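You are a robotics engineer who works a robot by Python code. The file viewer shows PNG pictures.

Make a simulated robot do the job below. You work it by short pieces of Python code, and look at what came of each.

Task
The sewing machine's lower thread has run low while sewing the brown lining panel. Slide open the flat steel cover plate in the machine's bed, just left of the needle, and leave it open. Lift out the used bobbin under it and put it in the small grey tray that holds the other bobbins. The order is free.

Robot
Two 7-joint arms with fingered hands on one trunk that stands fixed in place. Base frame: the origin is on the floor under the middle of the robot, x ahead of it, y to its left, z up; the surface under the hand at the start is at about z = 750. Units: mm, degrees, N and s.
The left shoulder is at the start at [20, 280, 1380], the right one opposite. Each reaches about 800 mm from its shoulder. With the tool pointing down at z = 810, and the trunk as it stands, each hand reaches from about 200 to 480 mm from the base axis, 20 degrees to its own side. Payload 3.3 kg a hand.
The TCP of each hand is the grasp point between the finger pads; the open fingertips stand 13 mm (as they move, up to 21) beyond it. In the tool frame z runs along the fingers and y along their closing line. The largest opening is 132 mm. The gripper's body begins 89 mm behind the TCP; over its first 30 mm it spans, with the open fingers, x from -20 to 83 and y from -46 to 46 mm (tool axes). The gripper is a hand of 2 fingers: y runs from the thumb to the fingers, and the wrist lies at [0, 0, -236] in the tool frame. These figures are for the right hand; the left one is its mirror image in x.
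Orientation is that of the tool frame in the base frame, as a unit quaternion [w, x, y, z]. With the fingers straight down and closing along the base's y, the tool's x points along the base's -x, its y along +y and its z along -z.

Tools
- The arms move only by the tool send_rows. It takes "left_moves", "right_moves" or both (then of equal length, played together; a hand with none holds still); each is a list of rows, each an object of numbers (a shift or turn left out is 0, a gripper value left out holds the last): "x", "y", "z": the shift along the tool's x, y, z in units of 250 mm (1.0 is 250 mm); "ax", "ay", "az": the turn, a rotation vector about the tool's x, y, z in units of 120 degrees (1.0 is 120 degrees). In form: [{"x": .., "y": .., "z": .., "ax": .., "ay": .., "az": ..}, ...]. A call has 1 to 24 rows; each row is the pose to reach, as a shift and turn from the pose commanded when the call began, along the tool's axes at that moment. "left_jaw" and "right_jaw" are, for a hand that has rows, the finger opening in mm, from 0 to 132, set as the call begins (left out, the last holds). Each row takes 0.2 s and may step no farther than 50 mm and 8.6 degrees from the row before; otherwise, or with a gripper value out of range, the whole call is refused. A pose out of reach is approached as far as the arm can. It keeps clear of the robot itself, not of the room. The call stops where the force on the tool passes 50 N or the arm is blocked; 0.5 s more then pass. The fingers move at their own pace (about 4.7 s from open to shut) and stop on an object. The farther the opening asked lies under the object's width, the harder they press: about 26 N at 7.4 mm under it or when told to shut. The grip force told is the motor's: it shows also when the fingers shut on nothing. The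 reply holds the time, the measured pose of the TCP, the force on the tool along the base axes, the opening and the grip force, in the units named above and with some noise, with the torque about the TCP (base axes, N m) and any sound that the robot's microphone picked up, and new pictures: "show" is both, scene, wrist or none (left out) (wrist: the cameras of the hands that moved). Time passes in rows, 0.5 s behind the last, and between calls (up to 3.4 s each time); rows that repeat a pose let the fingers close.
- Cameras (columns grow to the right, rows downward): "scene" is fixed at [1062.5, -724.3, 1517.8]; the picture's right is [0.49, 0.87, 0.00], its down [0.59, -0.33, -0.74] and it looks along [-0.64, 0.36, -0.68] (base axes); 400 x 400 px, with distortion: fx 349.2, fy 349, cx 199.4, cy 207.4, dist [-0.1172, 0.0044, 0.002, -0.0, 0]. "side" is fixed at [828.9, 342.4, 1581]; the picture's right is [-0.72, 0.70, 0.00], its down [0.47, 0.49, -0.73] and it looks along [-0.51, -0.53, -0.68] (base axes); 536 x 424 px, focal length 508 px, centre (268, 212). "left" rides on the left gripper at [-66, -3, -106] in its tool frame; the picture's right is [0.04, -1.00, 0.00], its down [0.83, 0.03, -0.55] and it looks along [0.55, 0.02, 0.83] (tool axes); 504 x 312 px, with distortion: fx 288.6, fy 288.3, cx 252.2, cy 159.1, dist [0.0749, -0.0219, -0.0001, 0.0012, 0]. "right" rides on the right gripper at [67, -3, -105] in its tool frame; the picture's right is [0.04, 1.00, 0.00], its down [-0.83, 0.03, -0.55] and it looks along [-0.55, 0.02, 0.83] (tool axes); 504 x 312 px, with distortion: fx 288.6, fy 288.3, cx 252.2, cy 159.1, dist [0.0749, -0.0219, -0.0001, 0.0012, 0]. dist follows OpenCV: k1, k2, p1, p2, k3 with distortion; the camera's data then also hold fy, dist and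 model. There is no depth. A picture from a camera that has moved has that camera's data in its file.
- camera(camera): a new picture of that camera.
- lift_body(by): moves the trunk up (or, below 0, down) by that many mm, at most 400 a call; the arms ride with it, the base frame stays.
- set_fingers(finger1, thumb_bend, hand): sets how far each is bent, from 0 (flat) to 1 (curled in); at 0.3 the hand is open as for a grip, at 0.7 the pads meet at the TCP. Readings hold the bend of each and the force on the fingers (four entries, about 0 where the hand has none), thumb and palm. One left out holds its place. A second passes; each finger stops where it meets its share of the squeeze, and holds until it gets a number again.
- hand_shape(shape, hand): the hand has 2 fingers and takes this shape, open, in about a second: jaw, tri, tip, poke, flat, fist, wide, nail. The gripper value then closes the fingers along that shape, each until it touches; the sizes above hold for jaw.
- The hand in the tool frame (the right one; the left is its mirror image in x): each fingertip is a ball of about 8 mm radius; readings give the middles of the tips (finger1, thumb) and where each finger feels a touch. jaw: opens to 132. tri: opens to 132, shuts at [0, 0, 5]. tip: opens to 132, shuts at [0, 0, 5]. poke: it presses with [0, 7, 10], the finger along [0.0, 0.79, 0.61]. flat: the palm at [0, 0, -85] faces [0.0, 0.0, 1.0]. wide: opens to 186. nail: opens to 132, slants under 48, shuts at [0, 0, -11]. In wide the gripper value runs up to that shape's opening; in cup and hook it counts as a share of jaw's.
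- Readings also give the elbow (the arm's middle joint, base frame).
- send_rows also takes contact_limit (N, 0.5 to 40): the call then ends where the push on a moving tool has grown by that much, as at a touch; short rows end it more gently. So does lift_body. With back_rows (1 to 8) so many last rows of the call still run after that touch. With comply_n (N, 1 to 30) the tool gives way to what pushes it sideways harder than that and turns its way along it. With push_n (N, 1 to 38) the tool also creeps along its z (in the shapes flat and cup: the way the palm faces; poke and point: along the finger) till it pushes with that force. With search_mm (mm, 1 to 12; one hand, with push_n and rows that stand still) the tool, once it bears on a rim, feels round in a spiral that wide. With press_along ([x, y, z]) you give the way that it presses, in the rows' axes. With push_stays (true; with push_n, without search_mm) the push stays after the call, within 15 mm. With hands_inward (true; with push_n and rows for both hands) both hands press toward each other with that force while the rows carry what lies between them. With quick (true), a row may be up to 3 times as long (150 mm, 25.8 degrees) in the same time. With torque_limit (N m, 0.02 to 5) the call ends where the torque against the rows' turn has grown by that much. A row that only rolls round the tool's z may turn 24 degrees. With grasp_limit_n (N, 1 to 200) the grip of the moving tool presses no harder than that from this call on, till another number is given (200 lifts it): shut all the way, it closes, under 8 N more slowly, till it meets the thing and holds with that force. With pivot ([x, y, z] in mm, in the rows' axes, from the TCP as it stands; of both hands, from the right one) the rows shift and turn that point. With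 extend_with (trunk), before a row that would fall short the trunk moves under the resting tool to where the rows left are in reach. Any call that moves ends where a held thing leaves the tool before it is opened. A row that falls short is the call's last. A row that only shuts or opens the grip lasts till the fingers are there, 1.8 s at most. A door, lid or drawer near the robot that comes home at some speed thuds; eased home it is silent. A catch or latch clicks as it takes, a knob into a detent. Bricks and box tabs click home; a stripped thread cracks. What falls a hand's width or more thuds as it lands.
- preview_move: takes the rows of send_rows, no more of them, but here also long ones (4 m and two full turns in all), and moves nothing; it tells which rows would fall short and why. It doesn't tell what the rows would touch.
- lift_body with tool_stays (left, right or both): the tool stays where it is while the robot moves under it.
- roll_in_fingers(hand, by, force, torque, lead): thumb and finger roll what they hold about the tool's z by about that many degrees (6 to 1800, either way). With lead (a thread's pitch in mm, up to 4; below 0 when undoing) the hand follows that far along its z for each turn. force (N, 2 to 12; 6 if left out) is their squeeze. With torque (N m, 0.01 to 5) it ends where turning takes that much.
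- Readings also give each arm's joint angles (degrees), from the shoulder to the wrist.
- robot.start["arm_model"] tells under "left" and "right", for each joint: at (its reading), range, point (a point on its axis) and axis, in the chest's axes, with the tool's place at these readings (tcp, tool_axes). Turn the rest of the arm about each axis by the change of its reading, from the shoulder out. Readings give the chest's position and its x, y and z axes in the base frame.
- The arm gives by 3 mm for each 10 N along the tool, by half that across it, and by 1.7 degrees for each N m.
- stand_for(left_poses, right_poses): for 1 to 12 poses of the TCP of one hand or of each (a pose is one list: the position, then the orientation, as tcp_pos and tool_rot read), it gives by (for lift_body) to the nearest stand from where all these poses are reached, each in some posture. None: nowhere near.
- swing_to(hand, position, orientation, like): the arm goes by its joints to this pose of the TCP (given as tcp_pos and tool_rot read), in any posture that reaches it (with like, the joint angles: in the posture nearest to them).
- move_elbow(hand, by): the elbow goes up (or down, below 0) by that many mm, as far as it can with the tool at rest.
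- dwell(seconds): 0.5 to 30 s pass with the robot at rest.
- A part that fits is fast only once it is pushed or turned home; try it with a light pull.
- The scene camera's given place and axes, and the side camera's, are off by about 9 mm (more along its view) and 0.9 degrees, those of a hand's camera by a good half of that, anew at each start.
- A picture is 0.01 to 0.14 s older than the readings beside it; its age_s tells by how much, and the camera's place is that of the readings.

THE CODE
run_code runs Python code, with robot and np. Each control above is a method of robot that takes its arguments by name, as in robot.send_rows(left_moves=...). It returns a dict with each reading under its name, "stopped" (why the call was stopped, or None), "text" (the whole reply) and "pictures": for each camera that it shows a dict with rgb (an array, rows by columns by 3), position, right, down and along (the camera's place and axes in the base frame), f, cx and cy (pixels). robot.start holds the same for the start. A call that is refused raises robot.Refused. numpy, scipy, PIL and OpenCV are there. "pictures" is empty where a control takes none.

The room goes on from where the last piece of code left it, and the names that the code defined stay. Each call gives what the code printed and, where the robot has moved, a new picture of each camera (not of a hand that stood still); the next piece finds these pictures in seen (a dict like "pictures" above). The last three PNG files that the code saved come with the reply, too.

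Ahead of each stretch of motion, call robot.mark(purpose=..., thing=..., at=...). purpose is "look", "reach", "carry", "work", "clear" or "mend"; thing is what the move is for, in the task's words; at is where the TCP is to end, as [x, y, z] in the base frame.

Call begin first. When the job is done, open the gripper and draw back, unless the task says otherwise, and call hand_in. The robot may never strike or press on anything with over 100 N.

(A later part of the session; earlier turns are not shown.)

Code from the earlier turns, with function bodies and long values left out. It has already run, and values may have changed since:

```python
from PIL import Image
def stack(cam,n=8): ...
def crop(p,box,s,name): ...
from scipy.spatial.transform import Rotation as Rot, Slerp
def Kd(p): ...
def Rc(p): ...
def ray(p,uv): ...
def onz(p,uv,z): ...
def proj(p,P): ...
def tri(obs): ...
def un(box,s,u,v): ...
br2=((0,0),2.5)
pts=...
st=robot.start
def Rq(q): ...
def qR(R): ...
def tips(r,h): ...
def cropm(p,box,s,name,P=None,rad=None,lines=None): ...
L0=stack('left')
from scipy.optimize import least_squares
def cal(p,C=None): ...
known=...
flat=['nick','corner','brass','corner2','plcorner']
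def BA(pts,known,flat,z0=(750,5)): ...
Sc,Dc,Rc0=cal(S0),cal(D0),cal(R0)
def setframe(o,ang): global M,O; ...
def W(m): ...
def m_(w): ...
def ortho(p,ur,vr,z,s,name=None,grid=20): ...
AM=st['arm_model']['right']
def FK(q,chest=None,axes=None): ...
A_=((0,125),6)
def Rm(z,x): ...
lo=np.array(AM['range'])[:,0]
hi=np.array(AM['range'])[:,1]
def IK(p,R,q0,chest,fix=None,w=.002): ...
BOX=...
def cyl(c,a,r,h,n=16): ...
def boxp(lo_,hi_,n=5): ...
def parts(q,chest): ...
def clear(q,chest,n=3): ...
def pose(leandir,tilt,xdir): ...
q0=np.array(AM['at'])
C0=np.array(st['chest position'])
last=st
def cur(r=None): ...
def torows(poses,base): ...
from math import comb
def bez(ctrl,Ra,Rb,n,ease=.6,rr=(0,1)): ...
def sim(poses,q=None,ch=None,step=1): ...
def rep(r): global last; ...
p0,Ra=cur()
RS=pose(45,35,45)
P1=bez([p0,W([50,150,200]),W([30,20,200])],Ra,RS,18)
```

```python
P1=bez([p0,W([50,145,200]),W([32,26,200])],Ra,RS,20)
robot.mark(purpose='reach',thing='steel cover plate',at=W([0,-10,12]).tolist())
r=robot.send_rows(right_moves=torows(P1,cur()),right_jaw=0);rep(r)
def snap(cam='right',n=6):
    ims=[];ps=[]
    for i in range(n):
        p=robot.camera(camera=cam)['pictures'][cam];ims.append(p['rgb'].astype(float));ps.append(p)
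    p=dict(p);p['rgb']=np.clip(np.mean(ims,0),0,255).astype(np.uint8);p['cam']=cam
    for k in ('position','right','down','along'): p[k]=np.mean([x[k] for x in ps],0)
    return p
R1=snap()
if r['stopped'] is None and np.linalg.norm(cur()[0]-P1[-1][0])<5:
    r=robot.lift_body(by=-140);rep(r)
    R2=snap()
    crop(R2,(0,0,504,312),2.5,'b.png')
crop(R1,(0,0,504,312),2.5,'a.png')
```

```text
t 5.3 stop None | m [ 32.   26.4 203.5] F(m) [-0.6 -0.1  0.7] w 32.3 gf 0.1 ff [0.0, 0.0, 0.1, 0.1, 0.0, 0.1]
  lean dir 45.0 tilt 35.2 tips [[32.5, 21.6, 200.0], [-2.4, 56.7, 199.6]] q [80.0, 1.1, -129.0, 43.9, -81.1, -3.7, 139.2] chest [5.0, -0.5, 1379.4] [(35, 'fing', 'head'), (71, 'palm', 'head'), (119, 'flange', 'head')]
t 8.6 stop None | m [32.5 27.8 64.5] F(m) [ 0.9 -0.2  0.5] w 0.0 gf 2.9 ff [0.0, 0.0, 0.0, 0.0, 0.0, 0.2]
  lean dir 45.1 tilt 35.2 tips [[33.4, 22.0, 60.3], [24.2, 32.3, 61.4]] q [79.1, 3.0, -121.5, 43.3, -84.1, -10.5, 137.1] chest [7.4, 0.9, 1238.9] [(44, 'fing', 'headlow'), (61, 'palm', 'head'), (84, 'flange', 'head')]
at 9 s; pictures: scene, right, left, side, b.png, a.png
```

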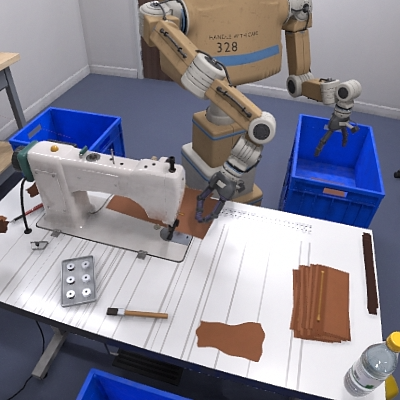

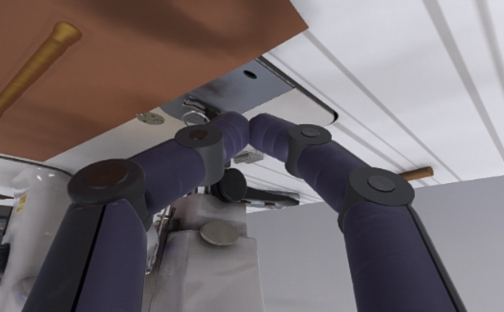

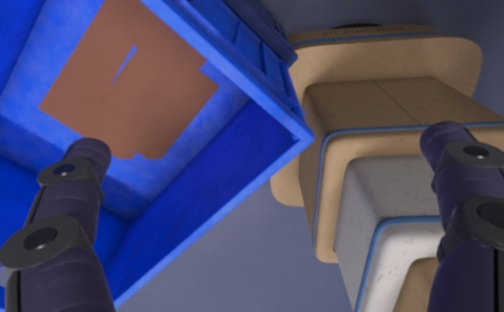

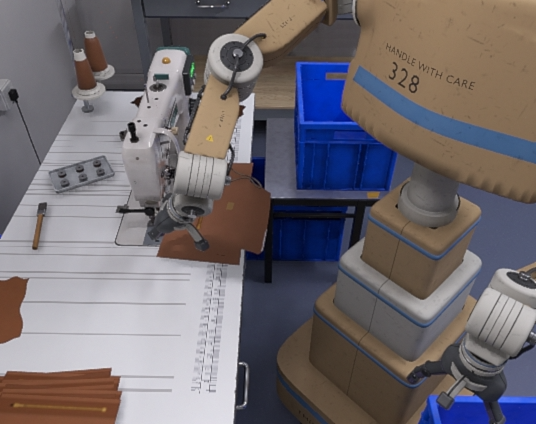

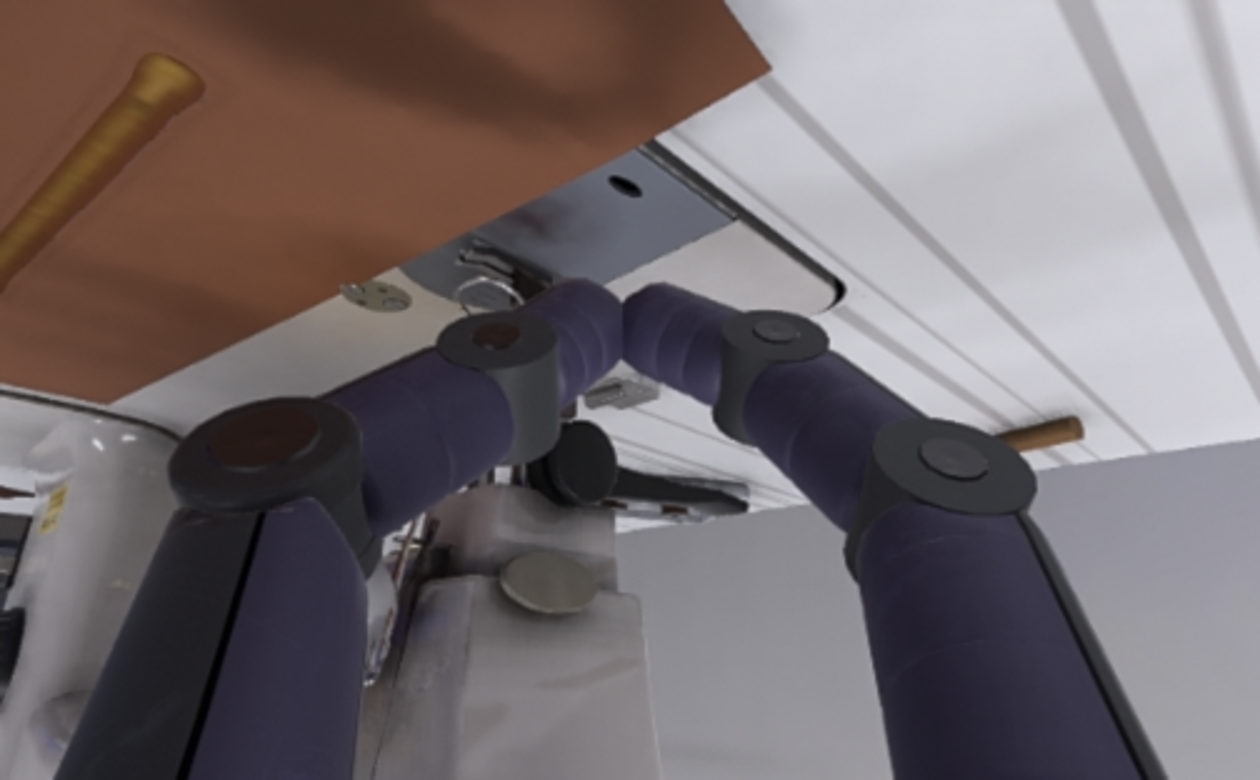

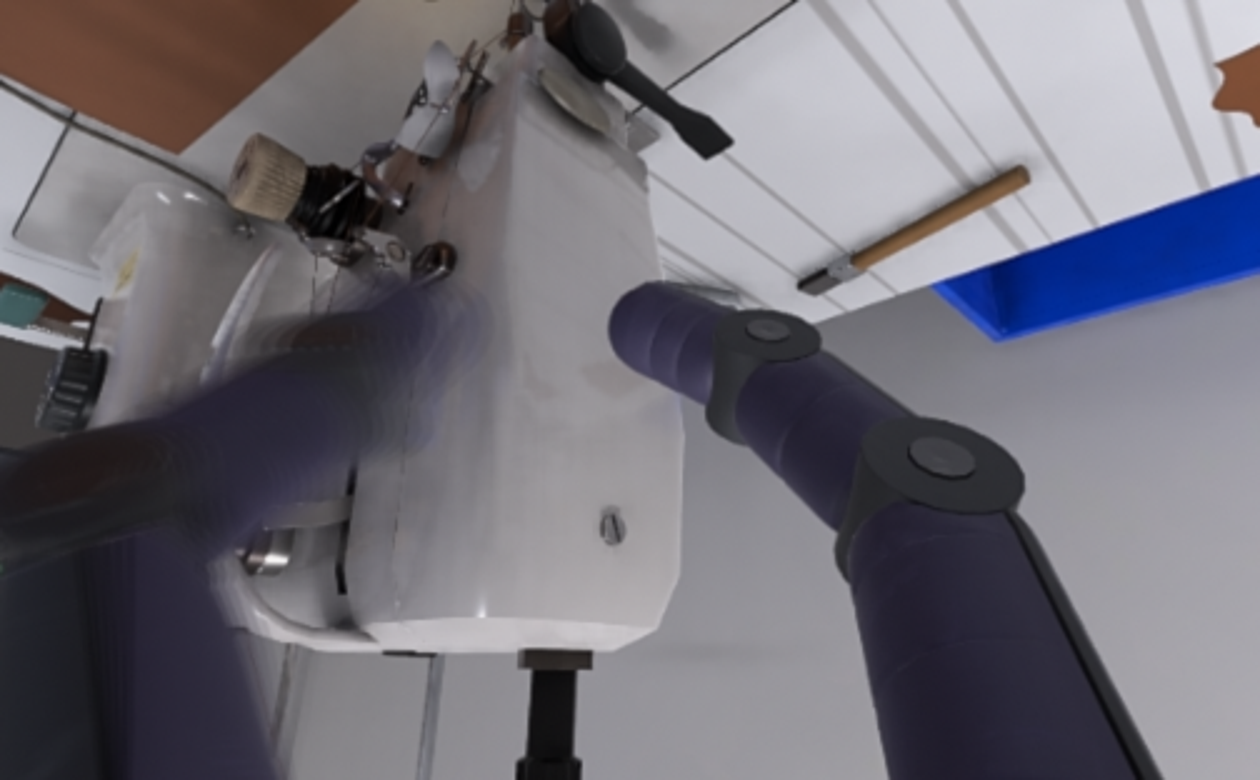

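```python
crop(R2,(130,10,350,140),5.5,'a.png')
pts['nick'].append((R2,un(*br2,625,186)));pts['corner'].append((R2,un(*br2,772,68)));pts['brass'].append((R2,un(*br2,376,296)));pts['plcorner'].append((R2,un(*br2,736,220)))
pts['brush']+= [(R2,un(*br2,1080,428)),(R1,un(*br2,1025,175))]
pts['facescrew'].append((R1,un(*br2,612,526)))
T2=tips(last,'right')
known.append((R2,un(*br2,622,322),T2.mean(0),2))
X=BA(pts,known,flat)
for k in X: print(k,m_(X[k]),tri([(cal(p),uv) for p,uv in pts[k]])[1])
ortho(cal(R2),(-100,70),(-100,60),m_(X['nick'])[2],6,'b.png',10)
for nm,a,b in [('plug',(573,100),(548,581)),('leverdisc',(600,38),(586,462)),('leverend',(722,151),(748,506)),('backcorner',(648,165),(640,597)),('frontcorner',(533,35),(440,580))]:
    P,e=tri([(cal(R1),un(*br2,*a)),(cal(R2),un(*br2,*b))]);print(nm,m_(P),e)
p,R=cur()
for uv in [(265,437),(953,457),(496,335),(776,331)]:
    o,v=ray(cal(R2),un(*br2,*uv));o=R.T@(o-p);v=R.T@v;print(o+v*(11-o[0])/v[0])
print(last['right_fingertips'])
```

```text
cost 16.992683160342732 zt 751.6396107833496
{'scene': [10.2, -1.71, 1.78, -0.52, 0.76, -0.94], 'side': [5.1, -0.48, 6.86, -0.21, 0.08, -0.15], 'right': [-1.02, 4.66, 5.48, -0.53, -0.07, 0.4]}
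nick [ 0.4 -2.1  1.7] [0.4, 0.4, 0.2, 0.2]
corner [46.9  3.5  0.3] [0.6, 1.0, 0.2, 0.6]
brass [-99.4  11.2   1.8] [0.1, 0.1, 0.1, 0.3]
corner2 [ 66.4 185.4   1.2] [0.3, 0.4, 0.1]
zipend [-40.6  84.6   3.1] [0.7, 0.1, 0.8]
plcorner [ 12.4 -32.6   1.6] [0.3, 0.4, 0.4]
b1 [-266.6 -205.4   12.6] [0.2, 0.2]
b2 [-230.8 -186.3   12.6] [0.0, 0.0]
b3 [-244.1 -244.5   13.3] [0.0, 0.0]
b4 [-208.5 -225.4   12.9] [0.1, 0.1]
b5 [-221.5 -283.3   13.5] [0.1, 0.1]
b6 [-185.9 -265.1   13.3] [0.3, 0.3]
brush [  33.2 -264.5    6.2] [0.6, 0.9, 1.0, 0.2]
topscrew [-32.2 -15.9 288.1] [0.2, 0.2]
lever0 [-26.6 -14.2  65.6] [0.1, 0.1]
lever1 [-26.3 -80.7  68. ] [0.4, 0.4]
tension [-97.   55.4 117.8] [0.3, 0.3]
facescrew [ -7.8  -9.5 224.2] [0.6, 0.5, 0.2]
facescrew2 [-12.6 -26.8 160.1] [0.5, 0.5]
plug [-24.3  -5.   96.3] [0.1, 0.1]
leverdisc [-23.4 -14.2  66.3] [0.3, 0.3]
leverend [-25.3 -84.   65.6] [2.2, 2.2]
backcorner [-27.4 -40.3  96.9] [0.6, 0.6]
frontcorner [-14.6  23.6  99.9] [4.7, 4.7]
[ 11.  -38.4 -42.9]
[ 11.   33.5 -43. ]
[ 11.  -18.3 -19.8]
[ 11.   19.4 -16.3]
[[-0.4, 4.7, 5.4], [-0.4, -9.0, 4.1]]
at 9 s; pictures: a.png, b.png
```

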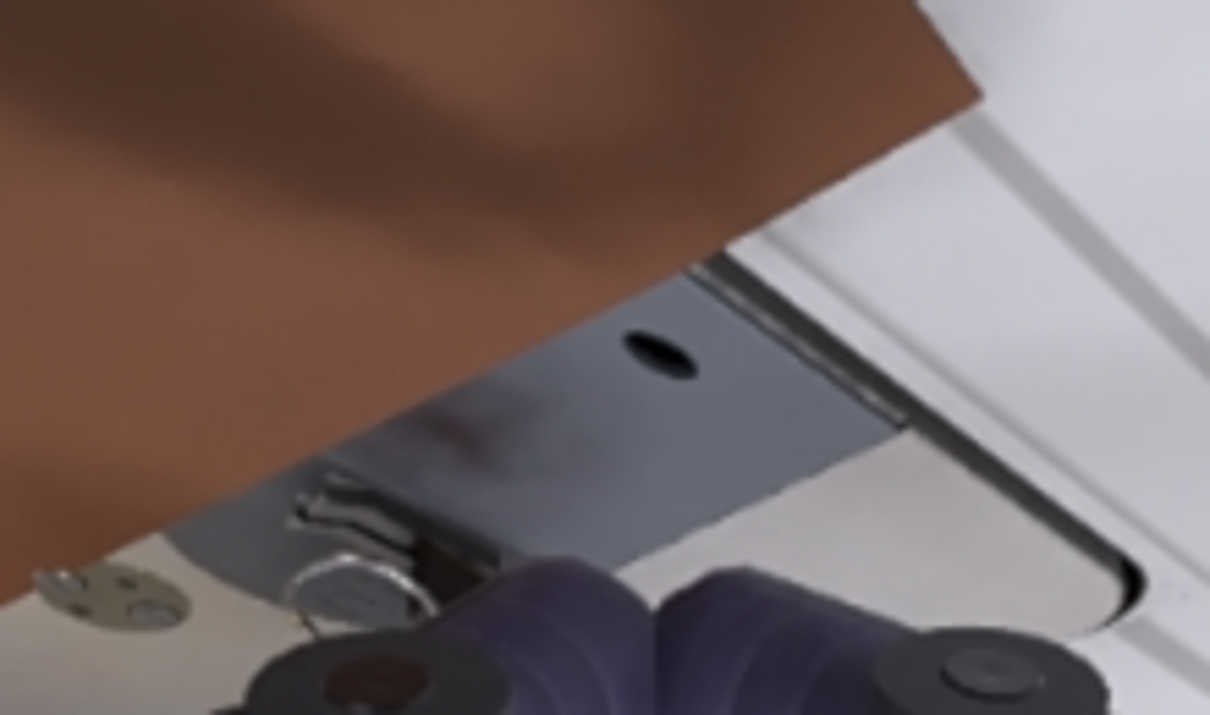

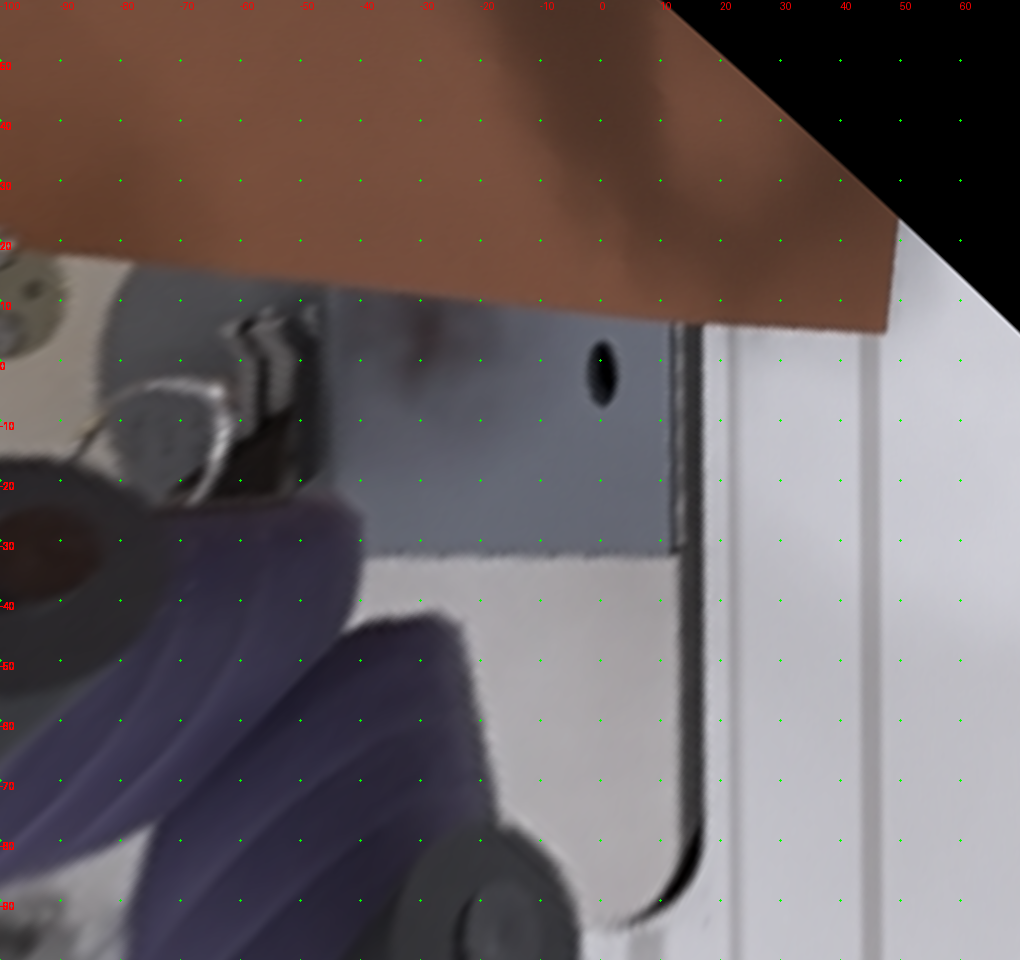

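```python
def line(pa,pb,Ra,Rb,n,ease=.6): return bez([pa,pb],Ra,Rb,n,ease)
def go(poses,**kw):
    r=robot.send_rows(right_moves=torows(poses,cur()),**kw);rep(r);return r
p,R=cur()
tgt=W([-2.5,-12.5,19])
robot.mark(purpose='reach',thing='steel cover plate',at=W([-2.5,-12.5,13]).tolist())
r=go(bez([p,W([2,-8,38]),tgt],R,RS,7))
p,R=cur()
r=go(line(p,W([-2.5,-12.5,8]),R,R,6,0),contact_limit=3)
print(r['text'])
```

```text
t 10.3 stop None | m [ -3.9 -13.5  18.2] F(m) [-0.1 -1.4  0.2] w 0.0 gf 3.5 ff [0.0, 0.0, 0.1, 0.0, 0.0, 0.0]
  lean dir 44.9 tilt 35.3 tips [[-3.0, -19.3, 14.0], [-12.2, -9.1, 15.1]] q [71.9, 4.3, -126.5, 29.8, -73.9, -8.2, 126.3] chest [7.5, 0.7, 1238.8] [(12, 'fing', 'lever'), (18, 'palm', 'headlow'), (35, 'flange', 'head')]
t 11.4 stop stopped in row 3 (right hand): the force on the tool changed by as much as was asked; the commanded pose now lies on the row's line, as far along as the tool got | m [ -3.7 -14.6  15.7] F(m) [ 0.1 -0.3  0.8] w 0.0 gf 22.2 ff [0.0, 0.0, 0.0, 0.0, 0.0, 0.0]
  lean dir 44.9 tilt 35.2 tips [[-3.5, -18.1, 13.1], [-9.3, -10.3, 13.6]] q [71.4, 3.6, -126.9, 28.1, -73.5, -7.6, 125.5] chest [7.5, 0.7, 1238.8] [(14, 'fing', 'headlow'), (18, 'palm', 'headlow'), (36, 'flange', 'head')]
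t: 11.4
left_tcp_pos: [350.8, 279.0, 805.6]
left_tool_rot: [0.0, 0.0, 1.0, 0.0]
left_wrist_force: [0.5, -1.2, -0.1]
left_torque: [0.0, -0.02, -0.02]
left_grip_width: 132.2
left_gripper_force: 0.1
left_shape: jaw
left_bend: [0.3, 0.3]
left_finger forces: [0.0, 0.0, 0.0, 0.0, 0.0, 0.0]
left_fingertips: [[-0.3, 73.1, 4.7], [-0.3, -75.1, 4.6]]
left_joint angles: [9.8, 6.7, -10.3, 106.5, 19.1, -115.3, 81.9]
left_elbow: [97.3, 310.0, 956.1]
right_tcp_pos: [456.9, -405.0, 766.0]
right_tool_rot: [0.213, 0.673, 0.675, -0.215]
right_wrist_force: [0.3, -0.1, 0.8]
right_torque: [0.01, 0.03, 0.02]
right_grip_width: 0.0
right_gripper_force: 22.2
right_shape: jaw
right_bend: [0.72, 0.7]
right_finger forces: [0.0, 0.0, 0.0, 0.0, 0.0, 0.0]
right_fingertips: [[-0.4, 2.6, 3.5], [0.4, -7.0, 2.3]]
right_joint angles: [71.4, 3.6, -126.9, 28.1, -73.5, -7.6, 125.5]
right_elbow: [292.0, -275.7, 1128.8]
right joints allow a turn about the tool's z of: [60.0, -310.0]
trunk travel left (down, up): [-520.0, 241.0]
chest position: [7.5, 0.7, 1238.8]
chest axes: [[0.9998, 0.0, -0.0191], [0.0, 1.0, -0.0001], [0.0191, 0.0001, 0.9998]]
stopped in row 3 (right hand): the force on the tool changed by as much as was asked; the commanded pose now lies on the row's line, as far along as the tool got
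at 11 s; pictures: scene, right, side
```

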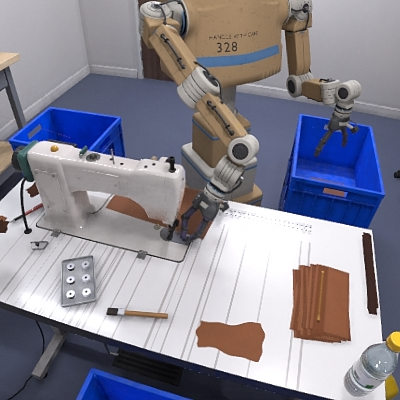

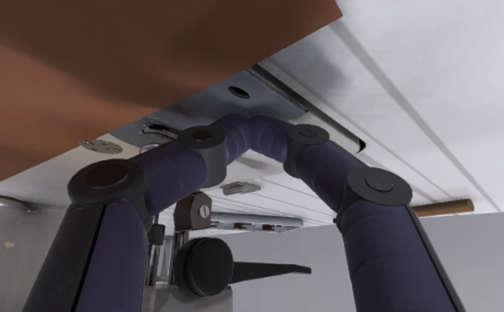

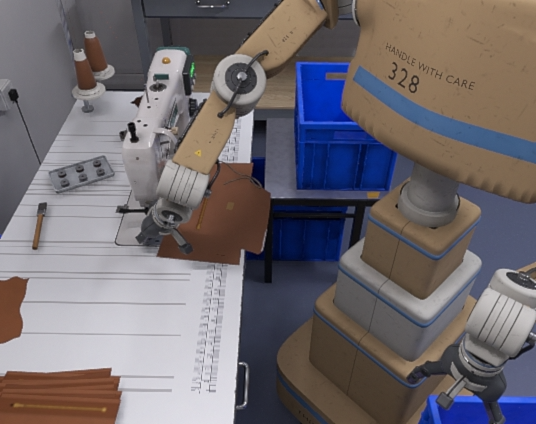

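```python
R3=snap()
p,R=cur()
print(robot.preview_move(right_moves=torows(line(p,p+M@[52,0,-4],R,R,10),cur()))['text'])
robot.mark(purpose='work',thing='steel cover plate',at=(p+M@[48,0,-3]).tolist())
poses=[(p,R)]*4+line(p,p+M@[22,0,0],R,R,8,.3)
r=go(poses,push_n=8,press_along=(R.T@[0,0,-1]).tolist())
print(r['text'][-500:])
R4=snap();crop(R4,(0,0,504,312),2.5,'a.png');ortho(cal(R4),(-100,70),(-100,60),1.7,6,'b.png',10)
```

```text
every row is in reach
right fingertips at the last pose, as now bent (base frame): [[497.0, -369.0, 760.0], [487.0, -369.0, 760.0]]
t 13.5 stop None | m [  8.9 -13.7  14.3] F(m) [-0.8  0.1  7.4] w 0.0 gf 26.0 ff [0.0, 0.0, 0.0, 0.0, 0.1, 0.0]
  lean dir 45.1 tilt 35.1 tips [[9.1, -17.2, 11.7], [3.6, -10.3, 12.1]] q [68.0, -4.5, -144.7, 14.8, -70.1, 11.0, 126.5] chest [7.3, 0.2, 1239.2] [(18, 'fing', 'lever'), (22, 'palm', 'headlow'), (46, 'flange', 'head')]
.5], [0.2, -6.2, 2.6]]
right_joint angles: [68.0, -4.5, -144.7, 14.8, -70.1, 11.0, 126.5]
right_elbow: [283.4, -238.0, 1107.7]
right hand out of reach, approached as far as the arm can: row 9 (row 9: joint 3 at its end (1 is at the shoulder); short by 2.0 mm and 0.0 degrees)
right joints allow a turn about the tool's z of: [0.0, 0.0]
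trunk travel left (down, up): [-520.0, 241.0]
chest position: [7.3, 0.2, 1239.2]
chest axes: [[0.9998, 0.0, -0.0185], [0.0, 1.0, -0.0007], [0.0185, 0.0007, 0.9998]]
at 14 s; pictures: scene, right, side, a.png, b.png
```

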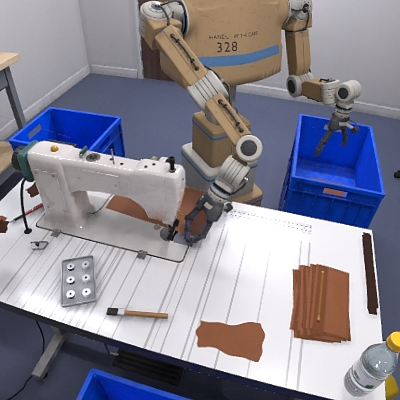

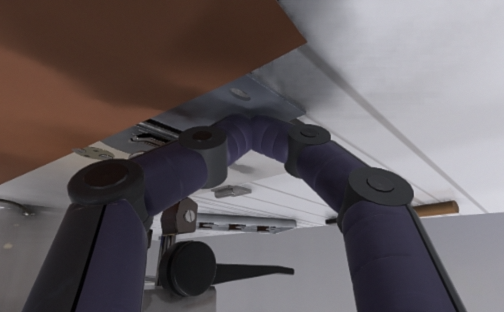

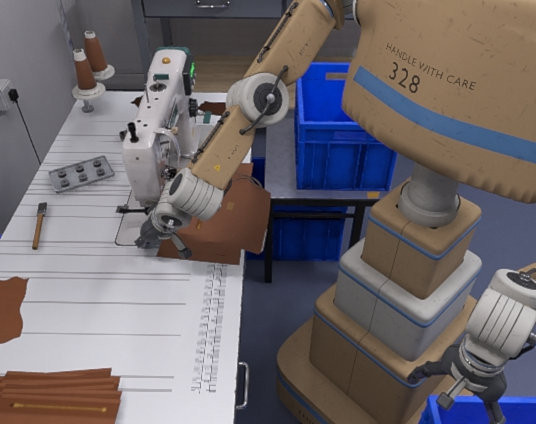

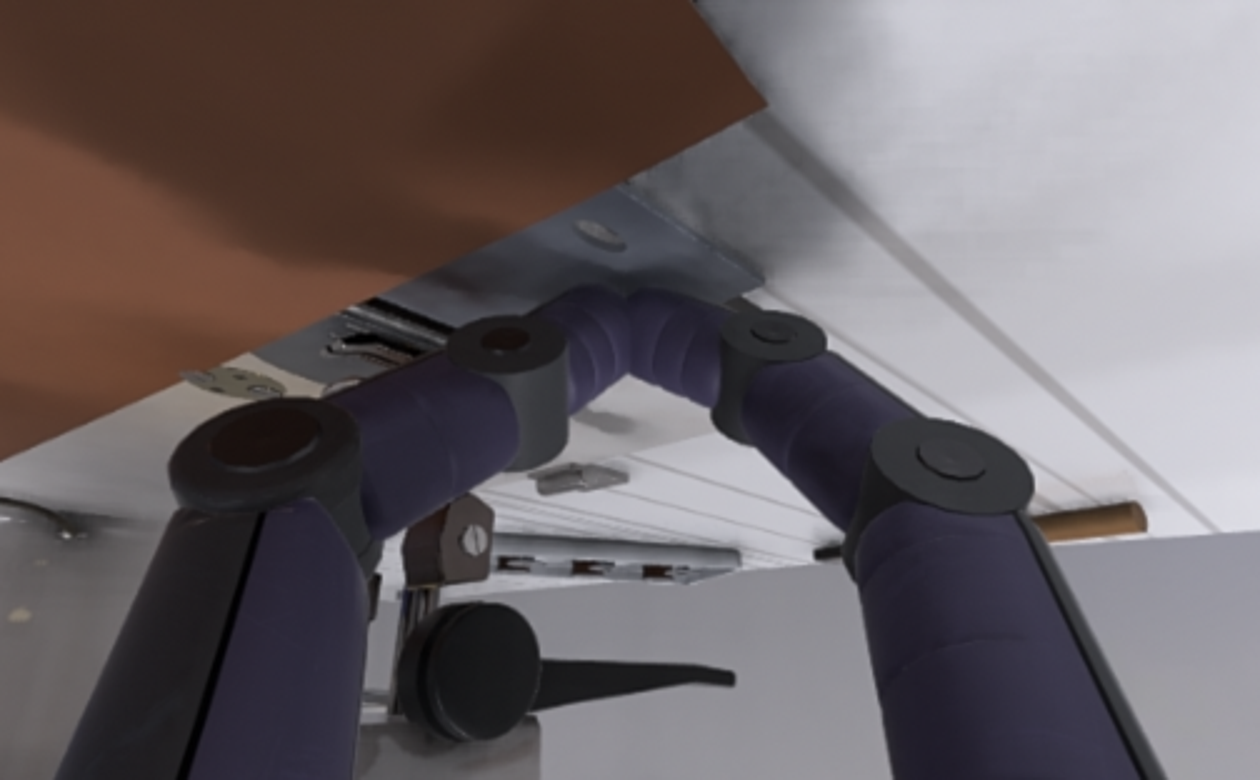

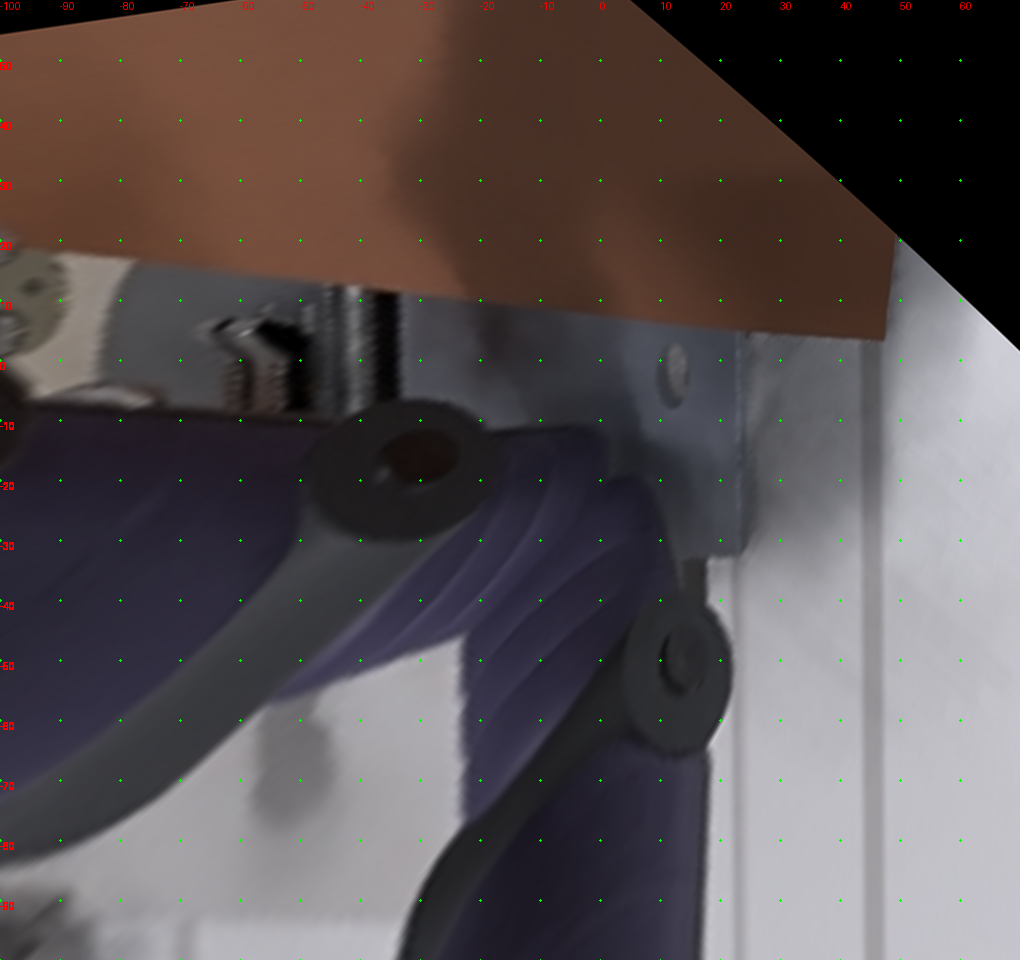

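```python
p,R=cur();tl=np.mean(last['right_fingertips'],0);c0=p+R@tl
def slide(c0,R,du,Rb,n,ease=.3):
    return [(c-Rr@tl,Rr) for c,Rr in line(c0,c0+M@[du,0,0],R,Rb,n,ease)]
for Rb in (pose(45,22,45),pose(55,27,55),pose(62,32,62)):
    ps=slide(c0,R,42,Rb,14);sim(ps,step=3)
    print(robot.preview_move(right_moves=torows(ps,cur()))['text'])
```

```text
0 [ 11.2 -13.7  14.3] [  68.   -4. -147.   17.  -68.   13.  128.] 2.2 [(22, 'palm', 'headlow'), (23, 'fing', 'lever')]
3 [ 19.7 -13.8  14.4] [  69.   -4. -147.   17.  -67.   16.  128.] 2.5 [(23, 'palm', 'headlow'), (25, 'fing', 'lever')]
6 [ 29.7 -13.9  14.5] [  70.   -3. -147.   18.  -65.   19.  128.] 3.1 [(26, 'palm', 'headlow'), (31, 'fing', 'lever')]
9 [ 39.7 -14.   14.6] [  71.   -2. -147.   18.  -63.   21.  128.] 4.1 [(31, 'palm', 'headlow'), (37, 'fing', 'lever')]
12 [ 48.3 -14.1  14.6] [  72.   -1. -147.   18.  -61.   24.  128.] 5.3 [(35, 'palm', 'headlow'), (42, 'fing', 'headlow')]
13 [ 50.5 -14.1  14.7] [  72.   -1. -147.   18.  -61.   24.  128.] 5.6 [(36, 'palm', 'headlow'), (44, 'fing', 'headlow')]
right hand would fall short: row 5, 6, 7, 8, 9, 10, 11, 12, 13, 14 (row 5: joint 3 at its end (1 is at the shoulder); short by 5.0 mm and 1.0 degrees; another posture of the arm reaches the last pose; with extend_with the robot looks for a place from which the rows are in reach)
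right fingertips at the last pose, as now bent (base frame): [[498.0, -368.0, 759.0], [489.0, -367.0, 760.0]]
0 [ 11.2 -13.7  14.3] [  68.   -4. -147.   16.  -68.   13.  128.] 1.7 [(22, 'palm', 'headlow'), (23, 'fing', 'lever')]
3 [ 19.8 -13.7  14.4] [  68.   -4. -147.   17.  -67.   14.  126.] 0.1 [(24, 'palm', 'headlow'), (25, 'fing', 'lever')]
6 [ 29.8 -13.6  14.4] [  70.   -2. -142.   20.  -66.   10.  123.] 0.0 [(27, 'palm', 'headlow'), (30, 'fing', 'lever')]
9 [ 39.9 -13.6  14.5] [  71.   -1. -139.   23.  -65.    8.  122.] 0.0 [(32, 'palm', 'headlow'), (36, 'fing', 'lever')]
12 [ 48.4 -13.6  14.5] [  72.    0. -138.   25.  -64.    8.  120.] 0.0 [(36, 'palm', 'headlow'), (43, 'fing', 'lever')]
13 [ 50.7 -13.6  14.5] [  73.    0. -138.   25.  -63.    8.  120.] 0.0 [(37, 'palm', 'headlow'), (44, 'fing', 'lever')]
every row is in reach
right fingertips at the last pose, as now bent (base frame): [[498.0, -367.0, 759.0], [489.0, -368.0, 760.0]]
0 [ 11.2 -13.7  14.3] [  67.   -4. -147.   16.  -69.   12.  128.] 1.4 [(22, 'palm', 'headlow'), (23, 'fing', 'lever')]
3 [ 19.8 -13.5  14.3] [  69.   -3. -142.   21.  -68.    7.  126.] 0.0 [(24, 'palm', 'headlow'), (25, 'fing', 'lever')]
6 [ 29.9 -13.4  14.3] [  72.   -0. -139.   29.  -66.    2.  126.] 0.0 [(27, 'palm', 'headlow'), (29, 'fing', 'lever')]
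9 [ 39.9 -13.2  14.4] [  74.    1. -139.   35.  -65.   -1.  125.] 0.0 [(32, 'palm', 'headlow'), (35, 'fing', 'lever')]
12 [ 48.5 -13.1  14.4] [  75.    2. -138.   38.  -63.   -2.  123.] 0.0 [(36, 'palm', 'headlow'), (41, 'fing', 'lever')]
13 [ 50.8 -13.1  14.4] [  75.    2. -138.   39.  -62.   -2.  123.] 0.0 [(37, 'palm', 'headlow'), (43, 'fing', 'lever')]
every row is in reach
right fingertips at the last pose, as now bent (base frame): [[498.0, -366.0, 759.0], [489.0, -368.0, 760.0]]
at 14 s; pictures: scene, side
```

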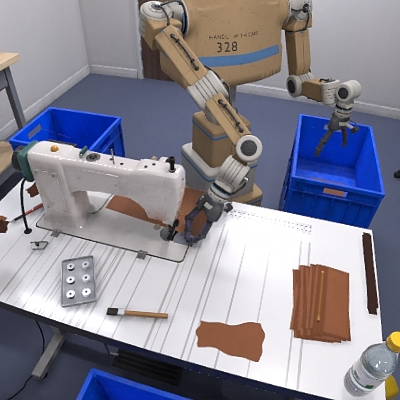

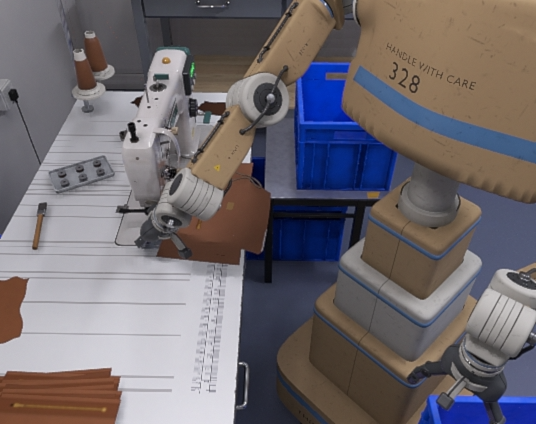

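```python
Rb=pose(64,32,64)
ps=[(c-Rr@tl,Rr) for c,Rr in bez([c0,c0+M@[38,0,0]],R,Rb,14,.3,(0,.85))]
robot.mark(purpose='work',thing='steel cover plate',at=ps[-1][0].tolist())
r=go(ps,push_n=7,press_along=(R.T@[0,0,-1]).tolist())
print(r['text'][-500:])
R5=snap();crop(R5,(0,0,504,312),2.5,'a.png');ortho(cal(R5),(-100,70),(-100,60),1.7,6,'b.png',10)
S5=snap('scene');D5=snap('side')
def two(a,b,name):
    im=Image.new('RGB',(a.width+b.width,max(a.height,b.height)));im.paste(a,(0,0));im.paste(b,(a.width,0));im.save(name)
two(cropm(S5,(150,210,210,270),11,None),cropm(D5,(120,200,180,260),11,None),'c.png')
```

```text
t 16.7 stop None | m [ 46.  -12.6  15.1] F(m) [-1.2  0.6  7.2] w 0.0 gf 26.0 ff [0.0, 0.0, 0.0, 0.0, 0.0, 0.0]
  lean dir 63.5 tilt 32.3 tips [[47.3, -15.8, 12.3], [37.8, -11.0, 12.8]] q [76.6, 7.5, -129.1, 45.9, -65.5, -12.7, 119.9] chest [7.3, 0.0, 1239.2] [(33, 'palm', 'headlow'), (38, 'fing', 'headlow'), (61, 'flange', 'head')]
ipper_force: 26.0
right_shape: jaw
right_bend: [0.72, 0.7]
right_finger forces: [0.0, 0.0, 0.0, 0.0, 0.0, 0.0]
right_fingertips: [[-0.4, 2.6, 3.5], [-0.5, -8.1, 3.1]]
right_joint angles: [76.6, 7.5, -129.1, 45.9, -65.5, -12.7, 119.9]
right_elbow: [299.4, -296.9, 1150.6]
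right joints allow a turn about the tool's z of: [250.0, -300.0]
trunk travel left (down, up): [-520.0, 241.0]
chest position: [7.3, 0.0, 1239.2]
chest axes: [[0.9998, 0.0, -0.0185], [0.0, 1.0, -0.0005], [0.0185, 0.0005, 0.9998]]
at 17 s; pictures: scene, right, side, a.png, b.png, c.png
```

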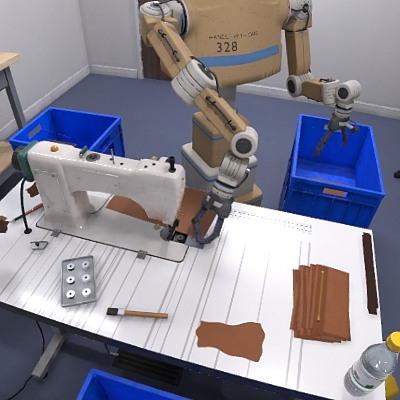

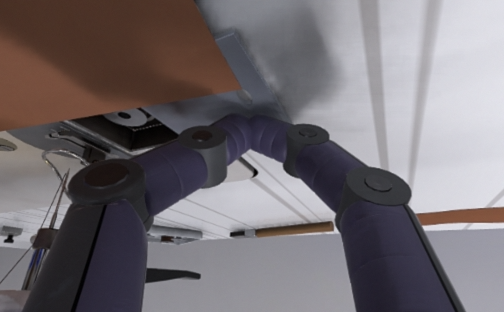

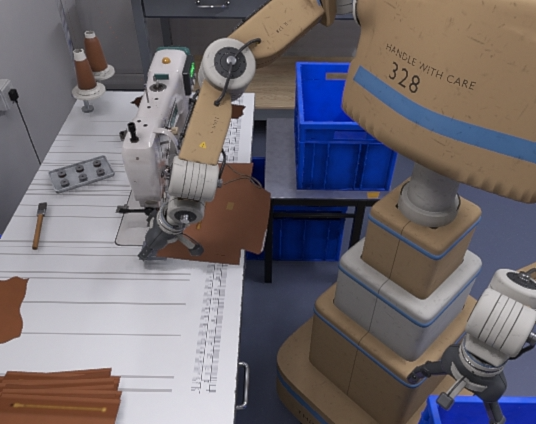

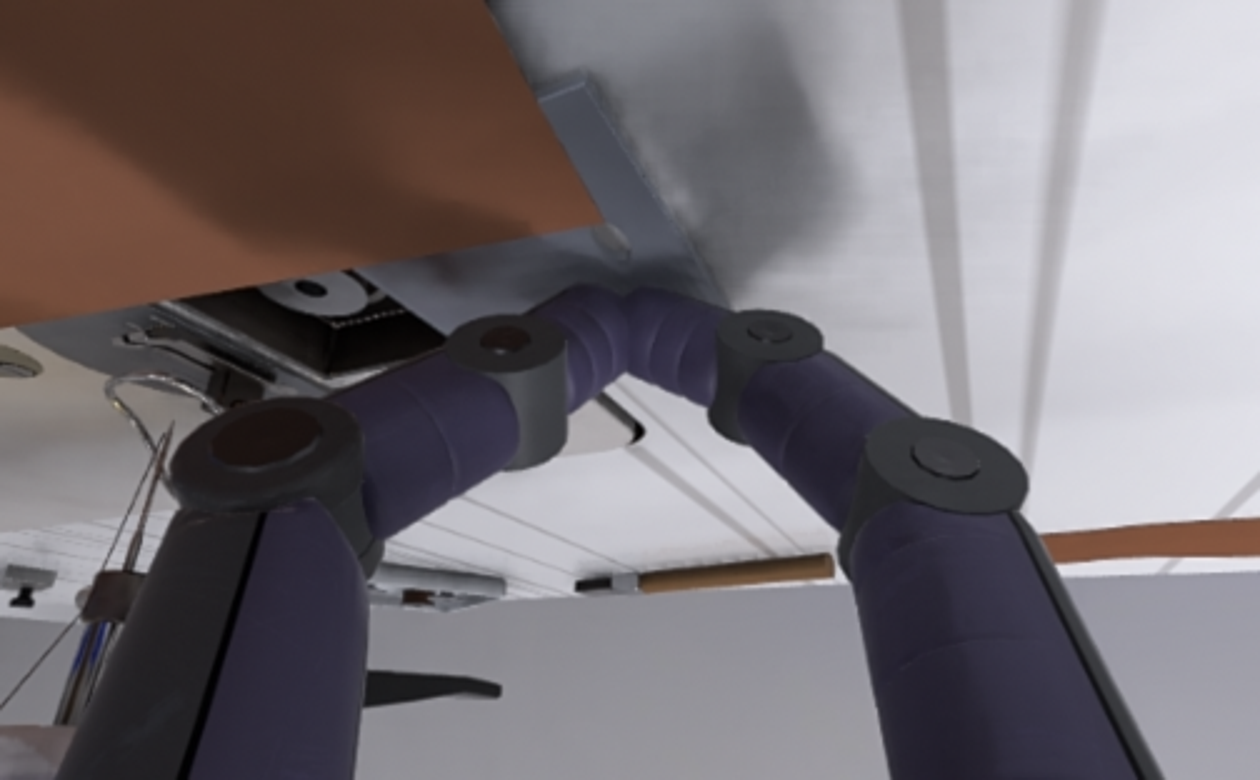

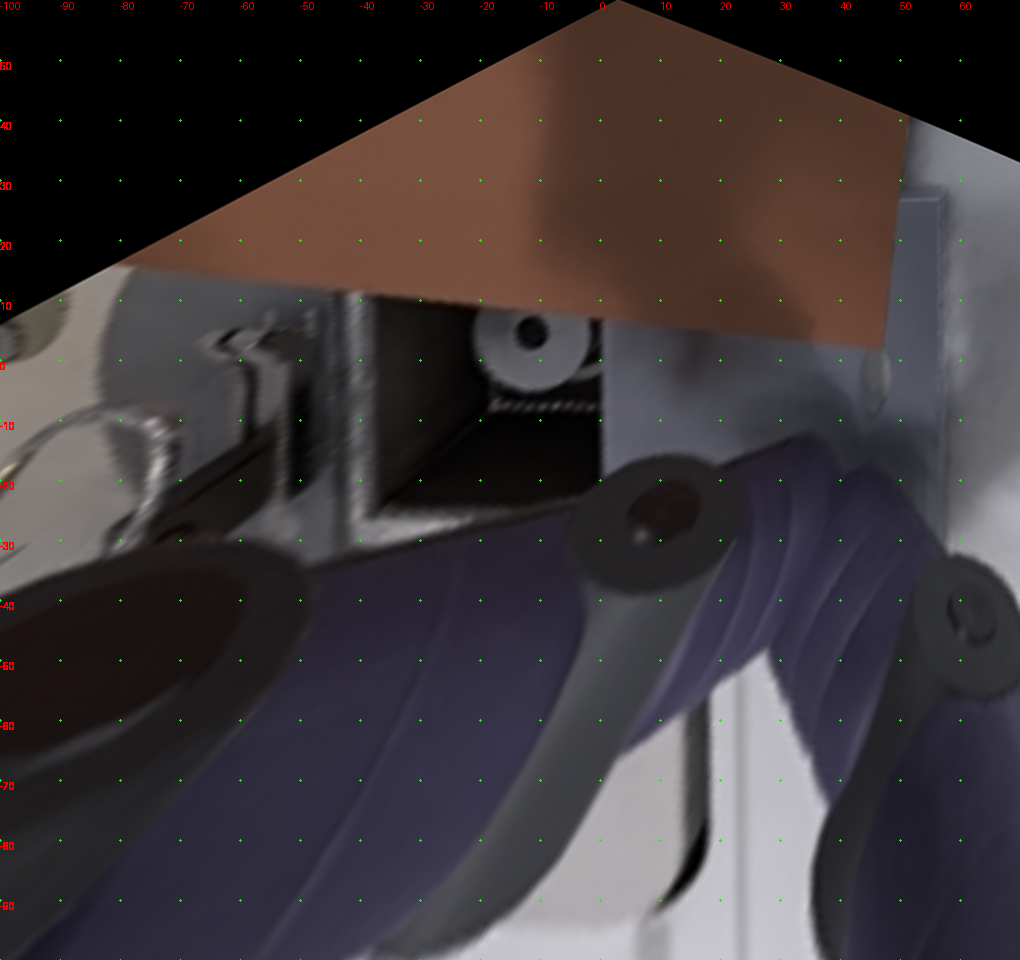

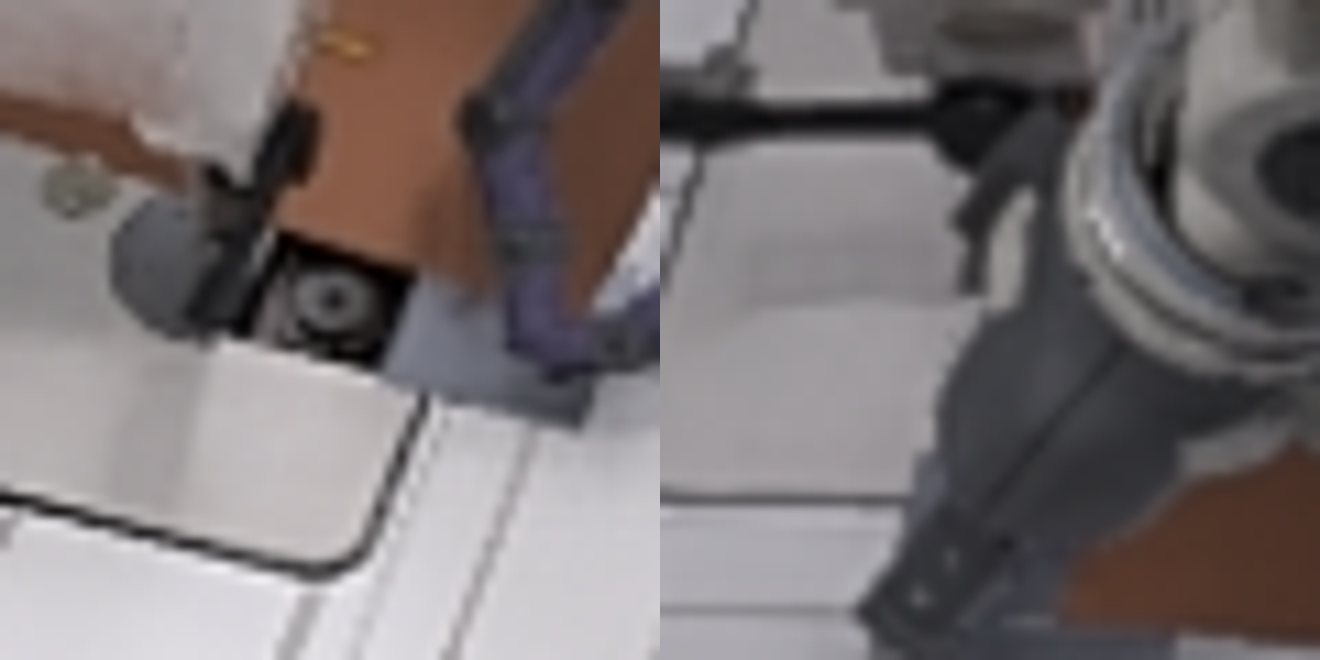

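```python
def gam(p,g=.55):
    q=dict(p);q['rgb']=(255*(p['rgb']/255.)**g).astype(np.uint8);return q
R5=snap('right',16);S5=snap('scene',16)
crop(gam(R5),(50,85,200,175),8,'a.png');crop(gam(S5),(165,222,197,254),28,'b.png')
P,e=tri([(cal(R5),un(*br2,311,289)),(cal(S5),un((150,210),11,334,297))]);print(m_(P),e)
print(m_(cal(R5)['position']))
for Rk in (R2,R3,R4,R5): print(m_(cal(Rk)['position']))
print(robot.camera(camera='right')['text'])
```

```text
[-20.6  -2.3  -4.2] [0.4, 0.4]
[90.1 84.2 72.5]
[106.9 105.  115.6]
[72.  65.7 67.3]
[84.1 65.2 67.2]
[90.1 84.2 72.5]
taken
at 17 s; pictures: a.png, b.png
```

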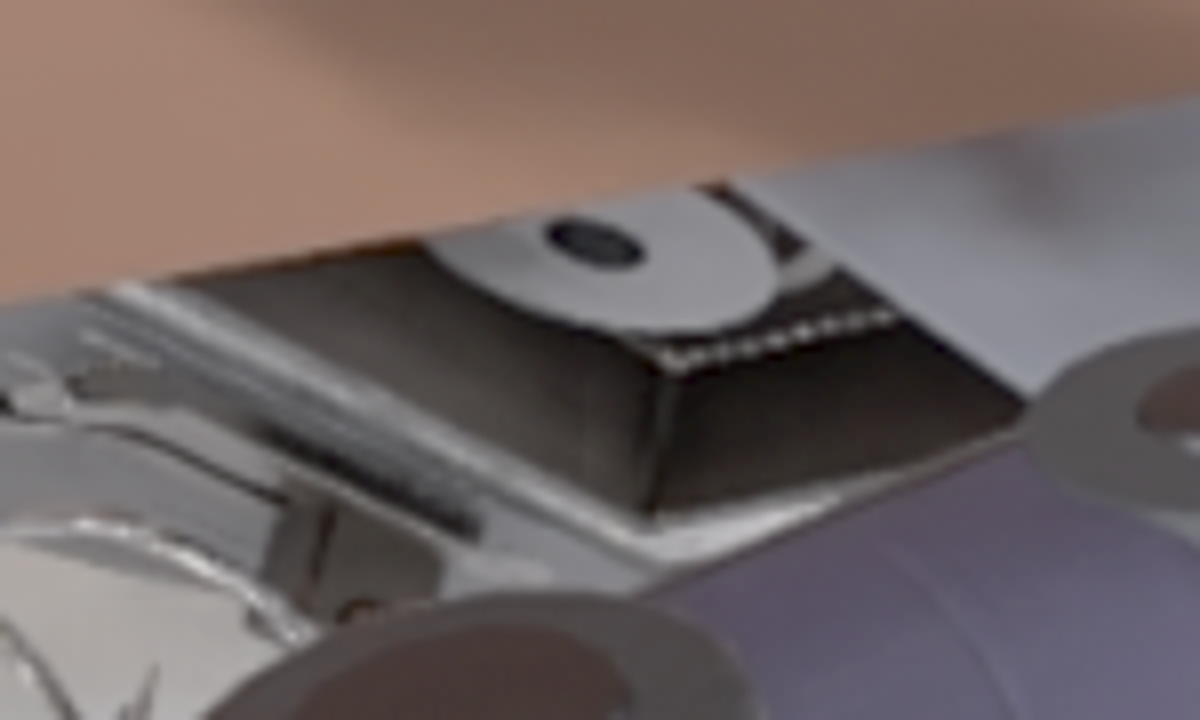

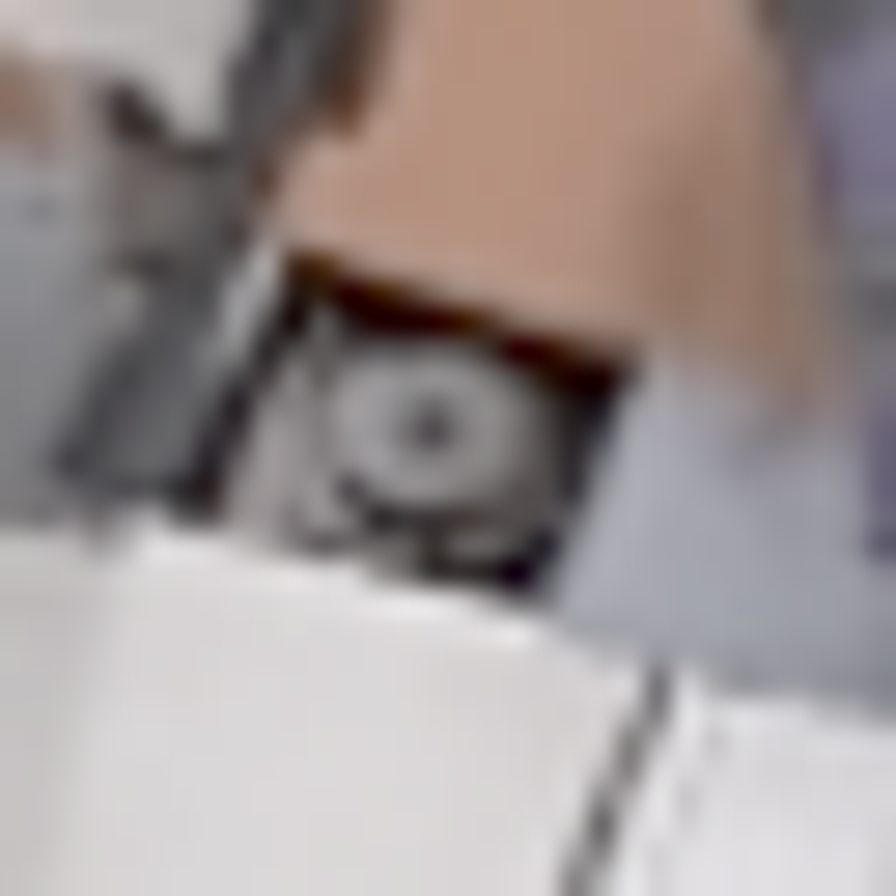

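```python
p,R=cur()
ps=line(p,p+M@[9,0,0],R,R,5,.2)
robot.mark(purpose='work',thing='steel cover plate',at=ps[-1][0].tolist())
r=go(ps,push_n=7,press_along=(R.T@[0,0,-1]).tolist())
print(r['text'][-300:])
R6=snap('right',10);crop(R6,(0,0,504,312),2.5,'a.png');ortho(gam(cal(R6)),(-80,90),(-60,60),1.7,6,'b.png',10)
```

```text
t 18.0 stop None | m [ 55.5 -12.7  15.4] F(m) [-1.  -0.7  8.9] w 0.0 gf 25.6 ff [0.0, 0.1, 0.1, 0.0, 0.1, 0.1]
  lean dir 63.7 tilt 32.5 tips [[56.9, -15.8, 12.7], [49.9, -11.2, 12.4]] q [75.6, 5.0, -129.5, 41.0, -65.4, -10.9, 118.1] chest [7.1, 0.1, 1239.2] [(42, 'palm', 'headlow'), (47, 'fing', 'headlow'), (69, 'flange', 'head')]
41.0, -65.4, -10.9, 118.1]
right_elbow: [297.4, -283.1, 1143.8]
right joints allow a turn about the tool's z of: [250.0, -300.0]
trunk travel left (down, up): [-520.0, 241.0]
chest position: [7.1, 0.1, 1239.2]
chest axes: [[0.9998, -0.0001, -0.0183], [0.0001, 1.0, -0.0005], [0.0183, 0.0005, 0.9998]]
at 18 s; pictures: scene, right, side, a.png, b.png
```

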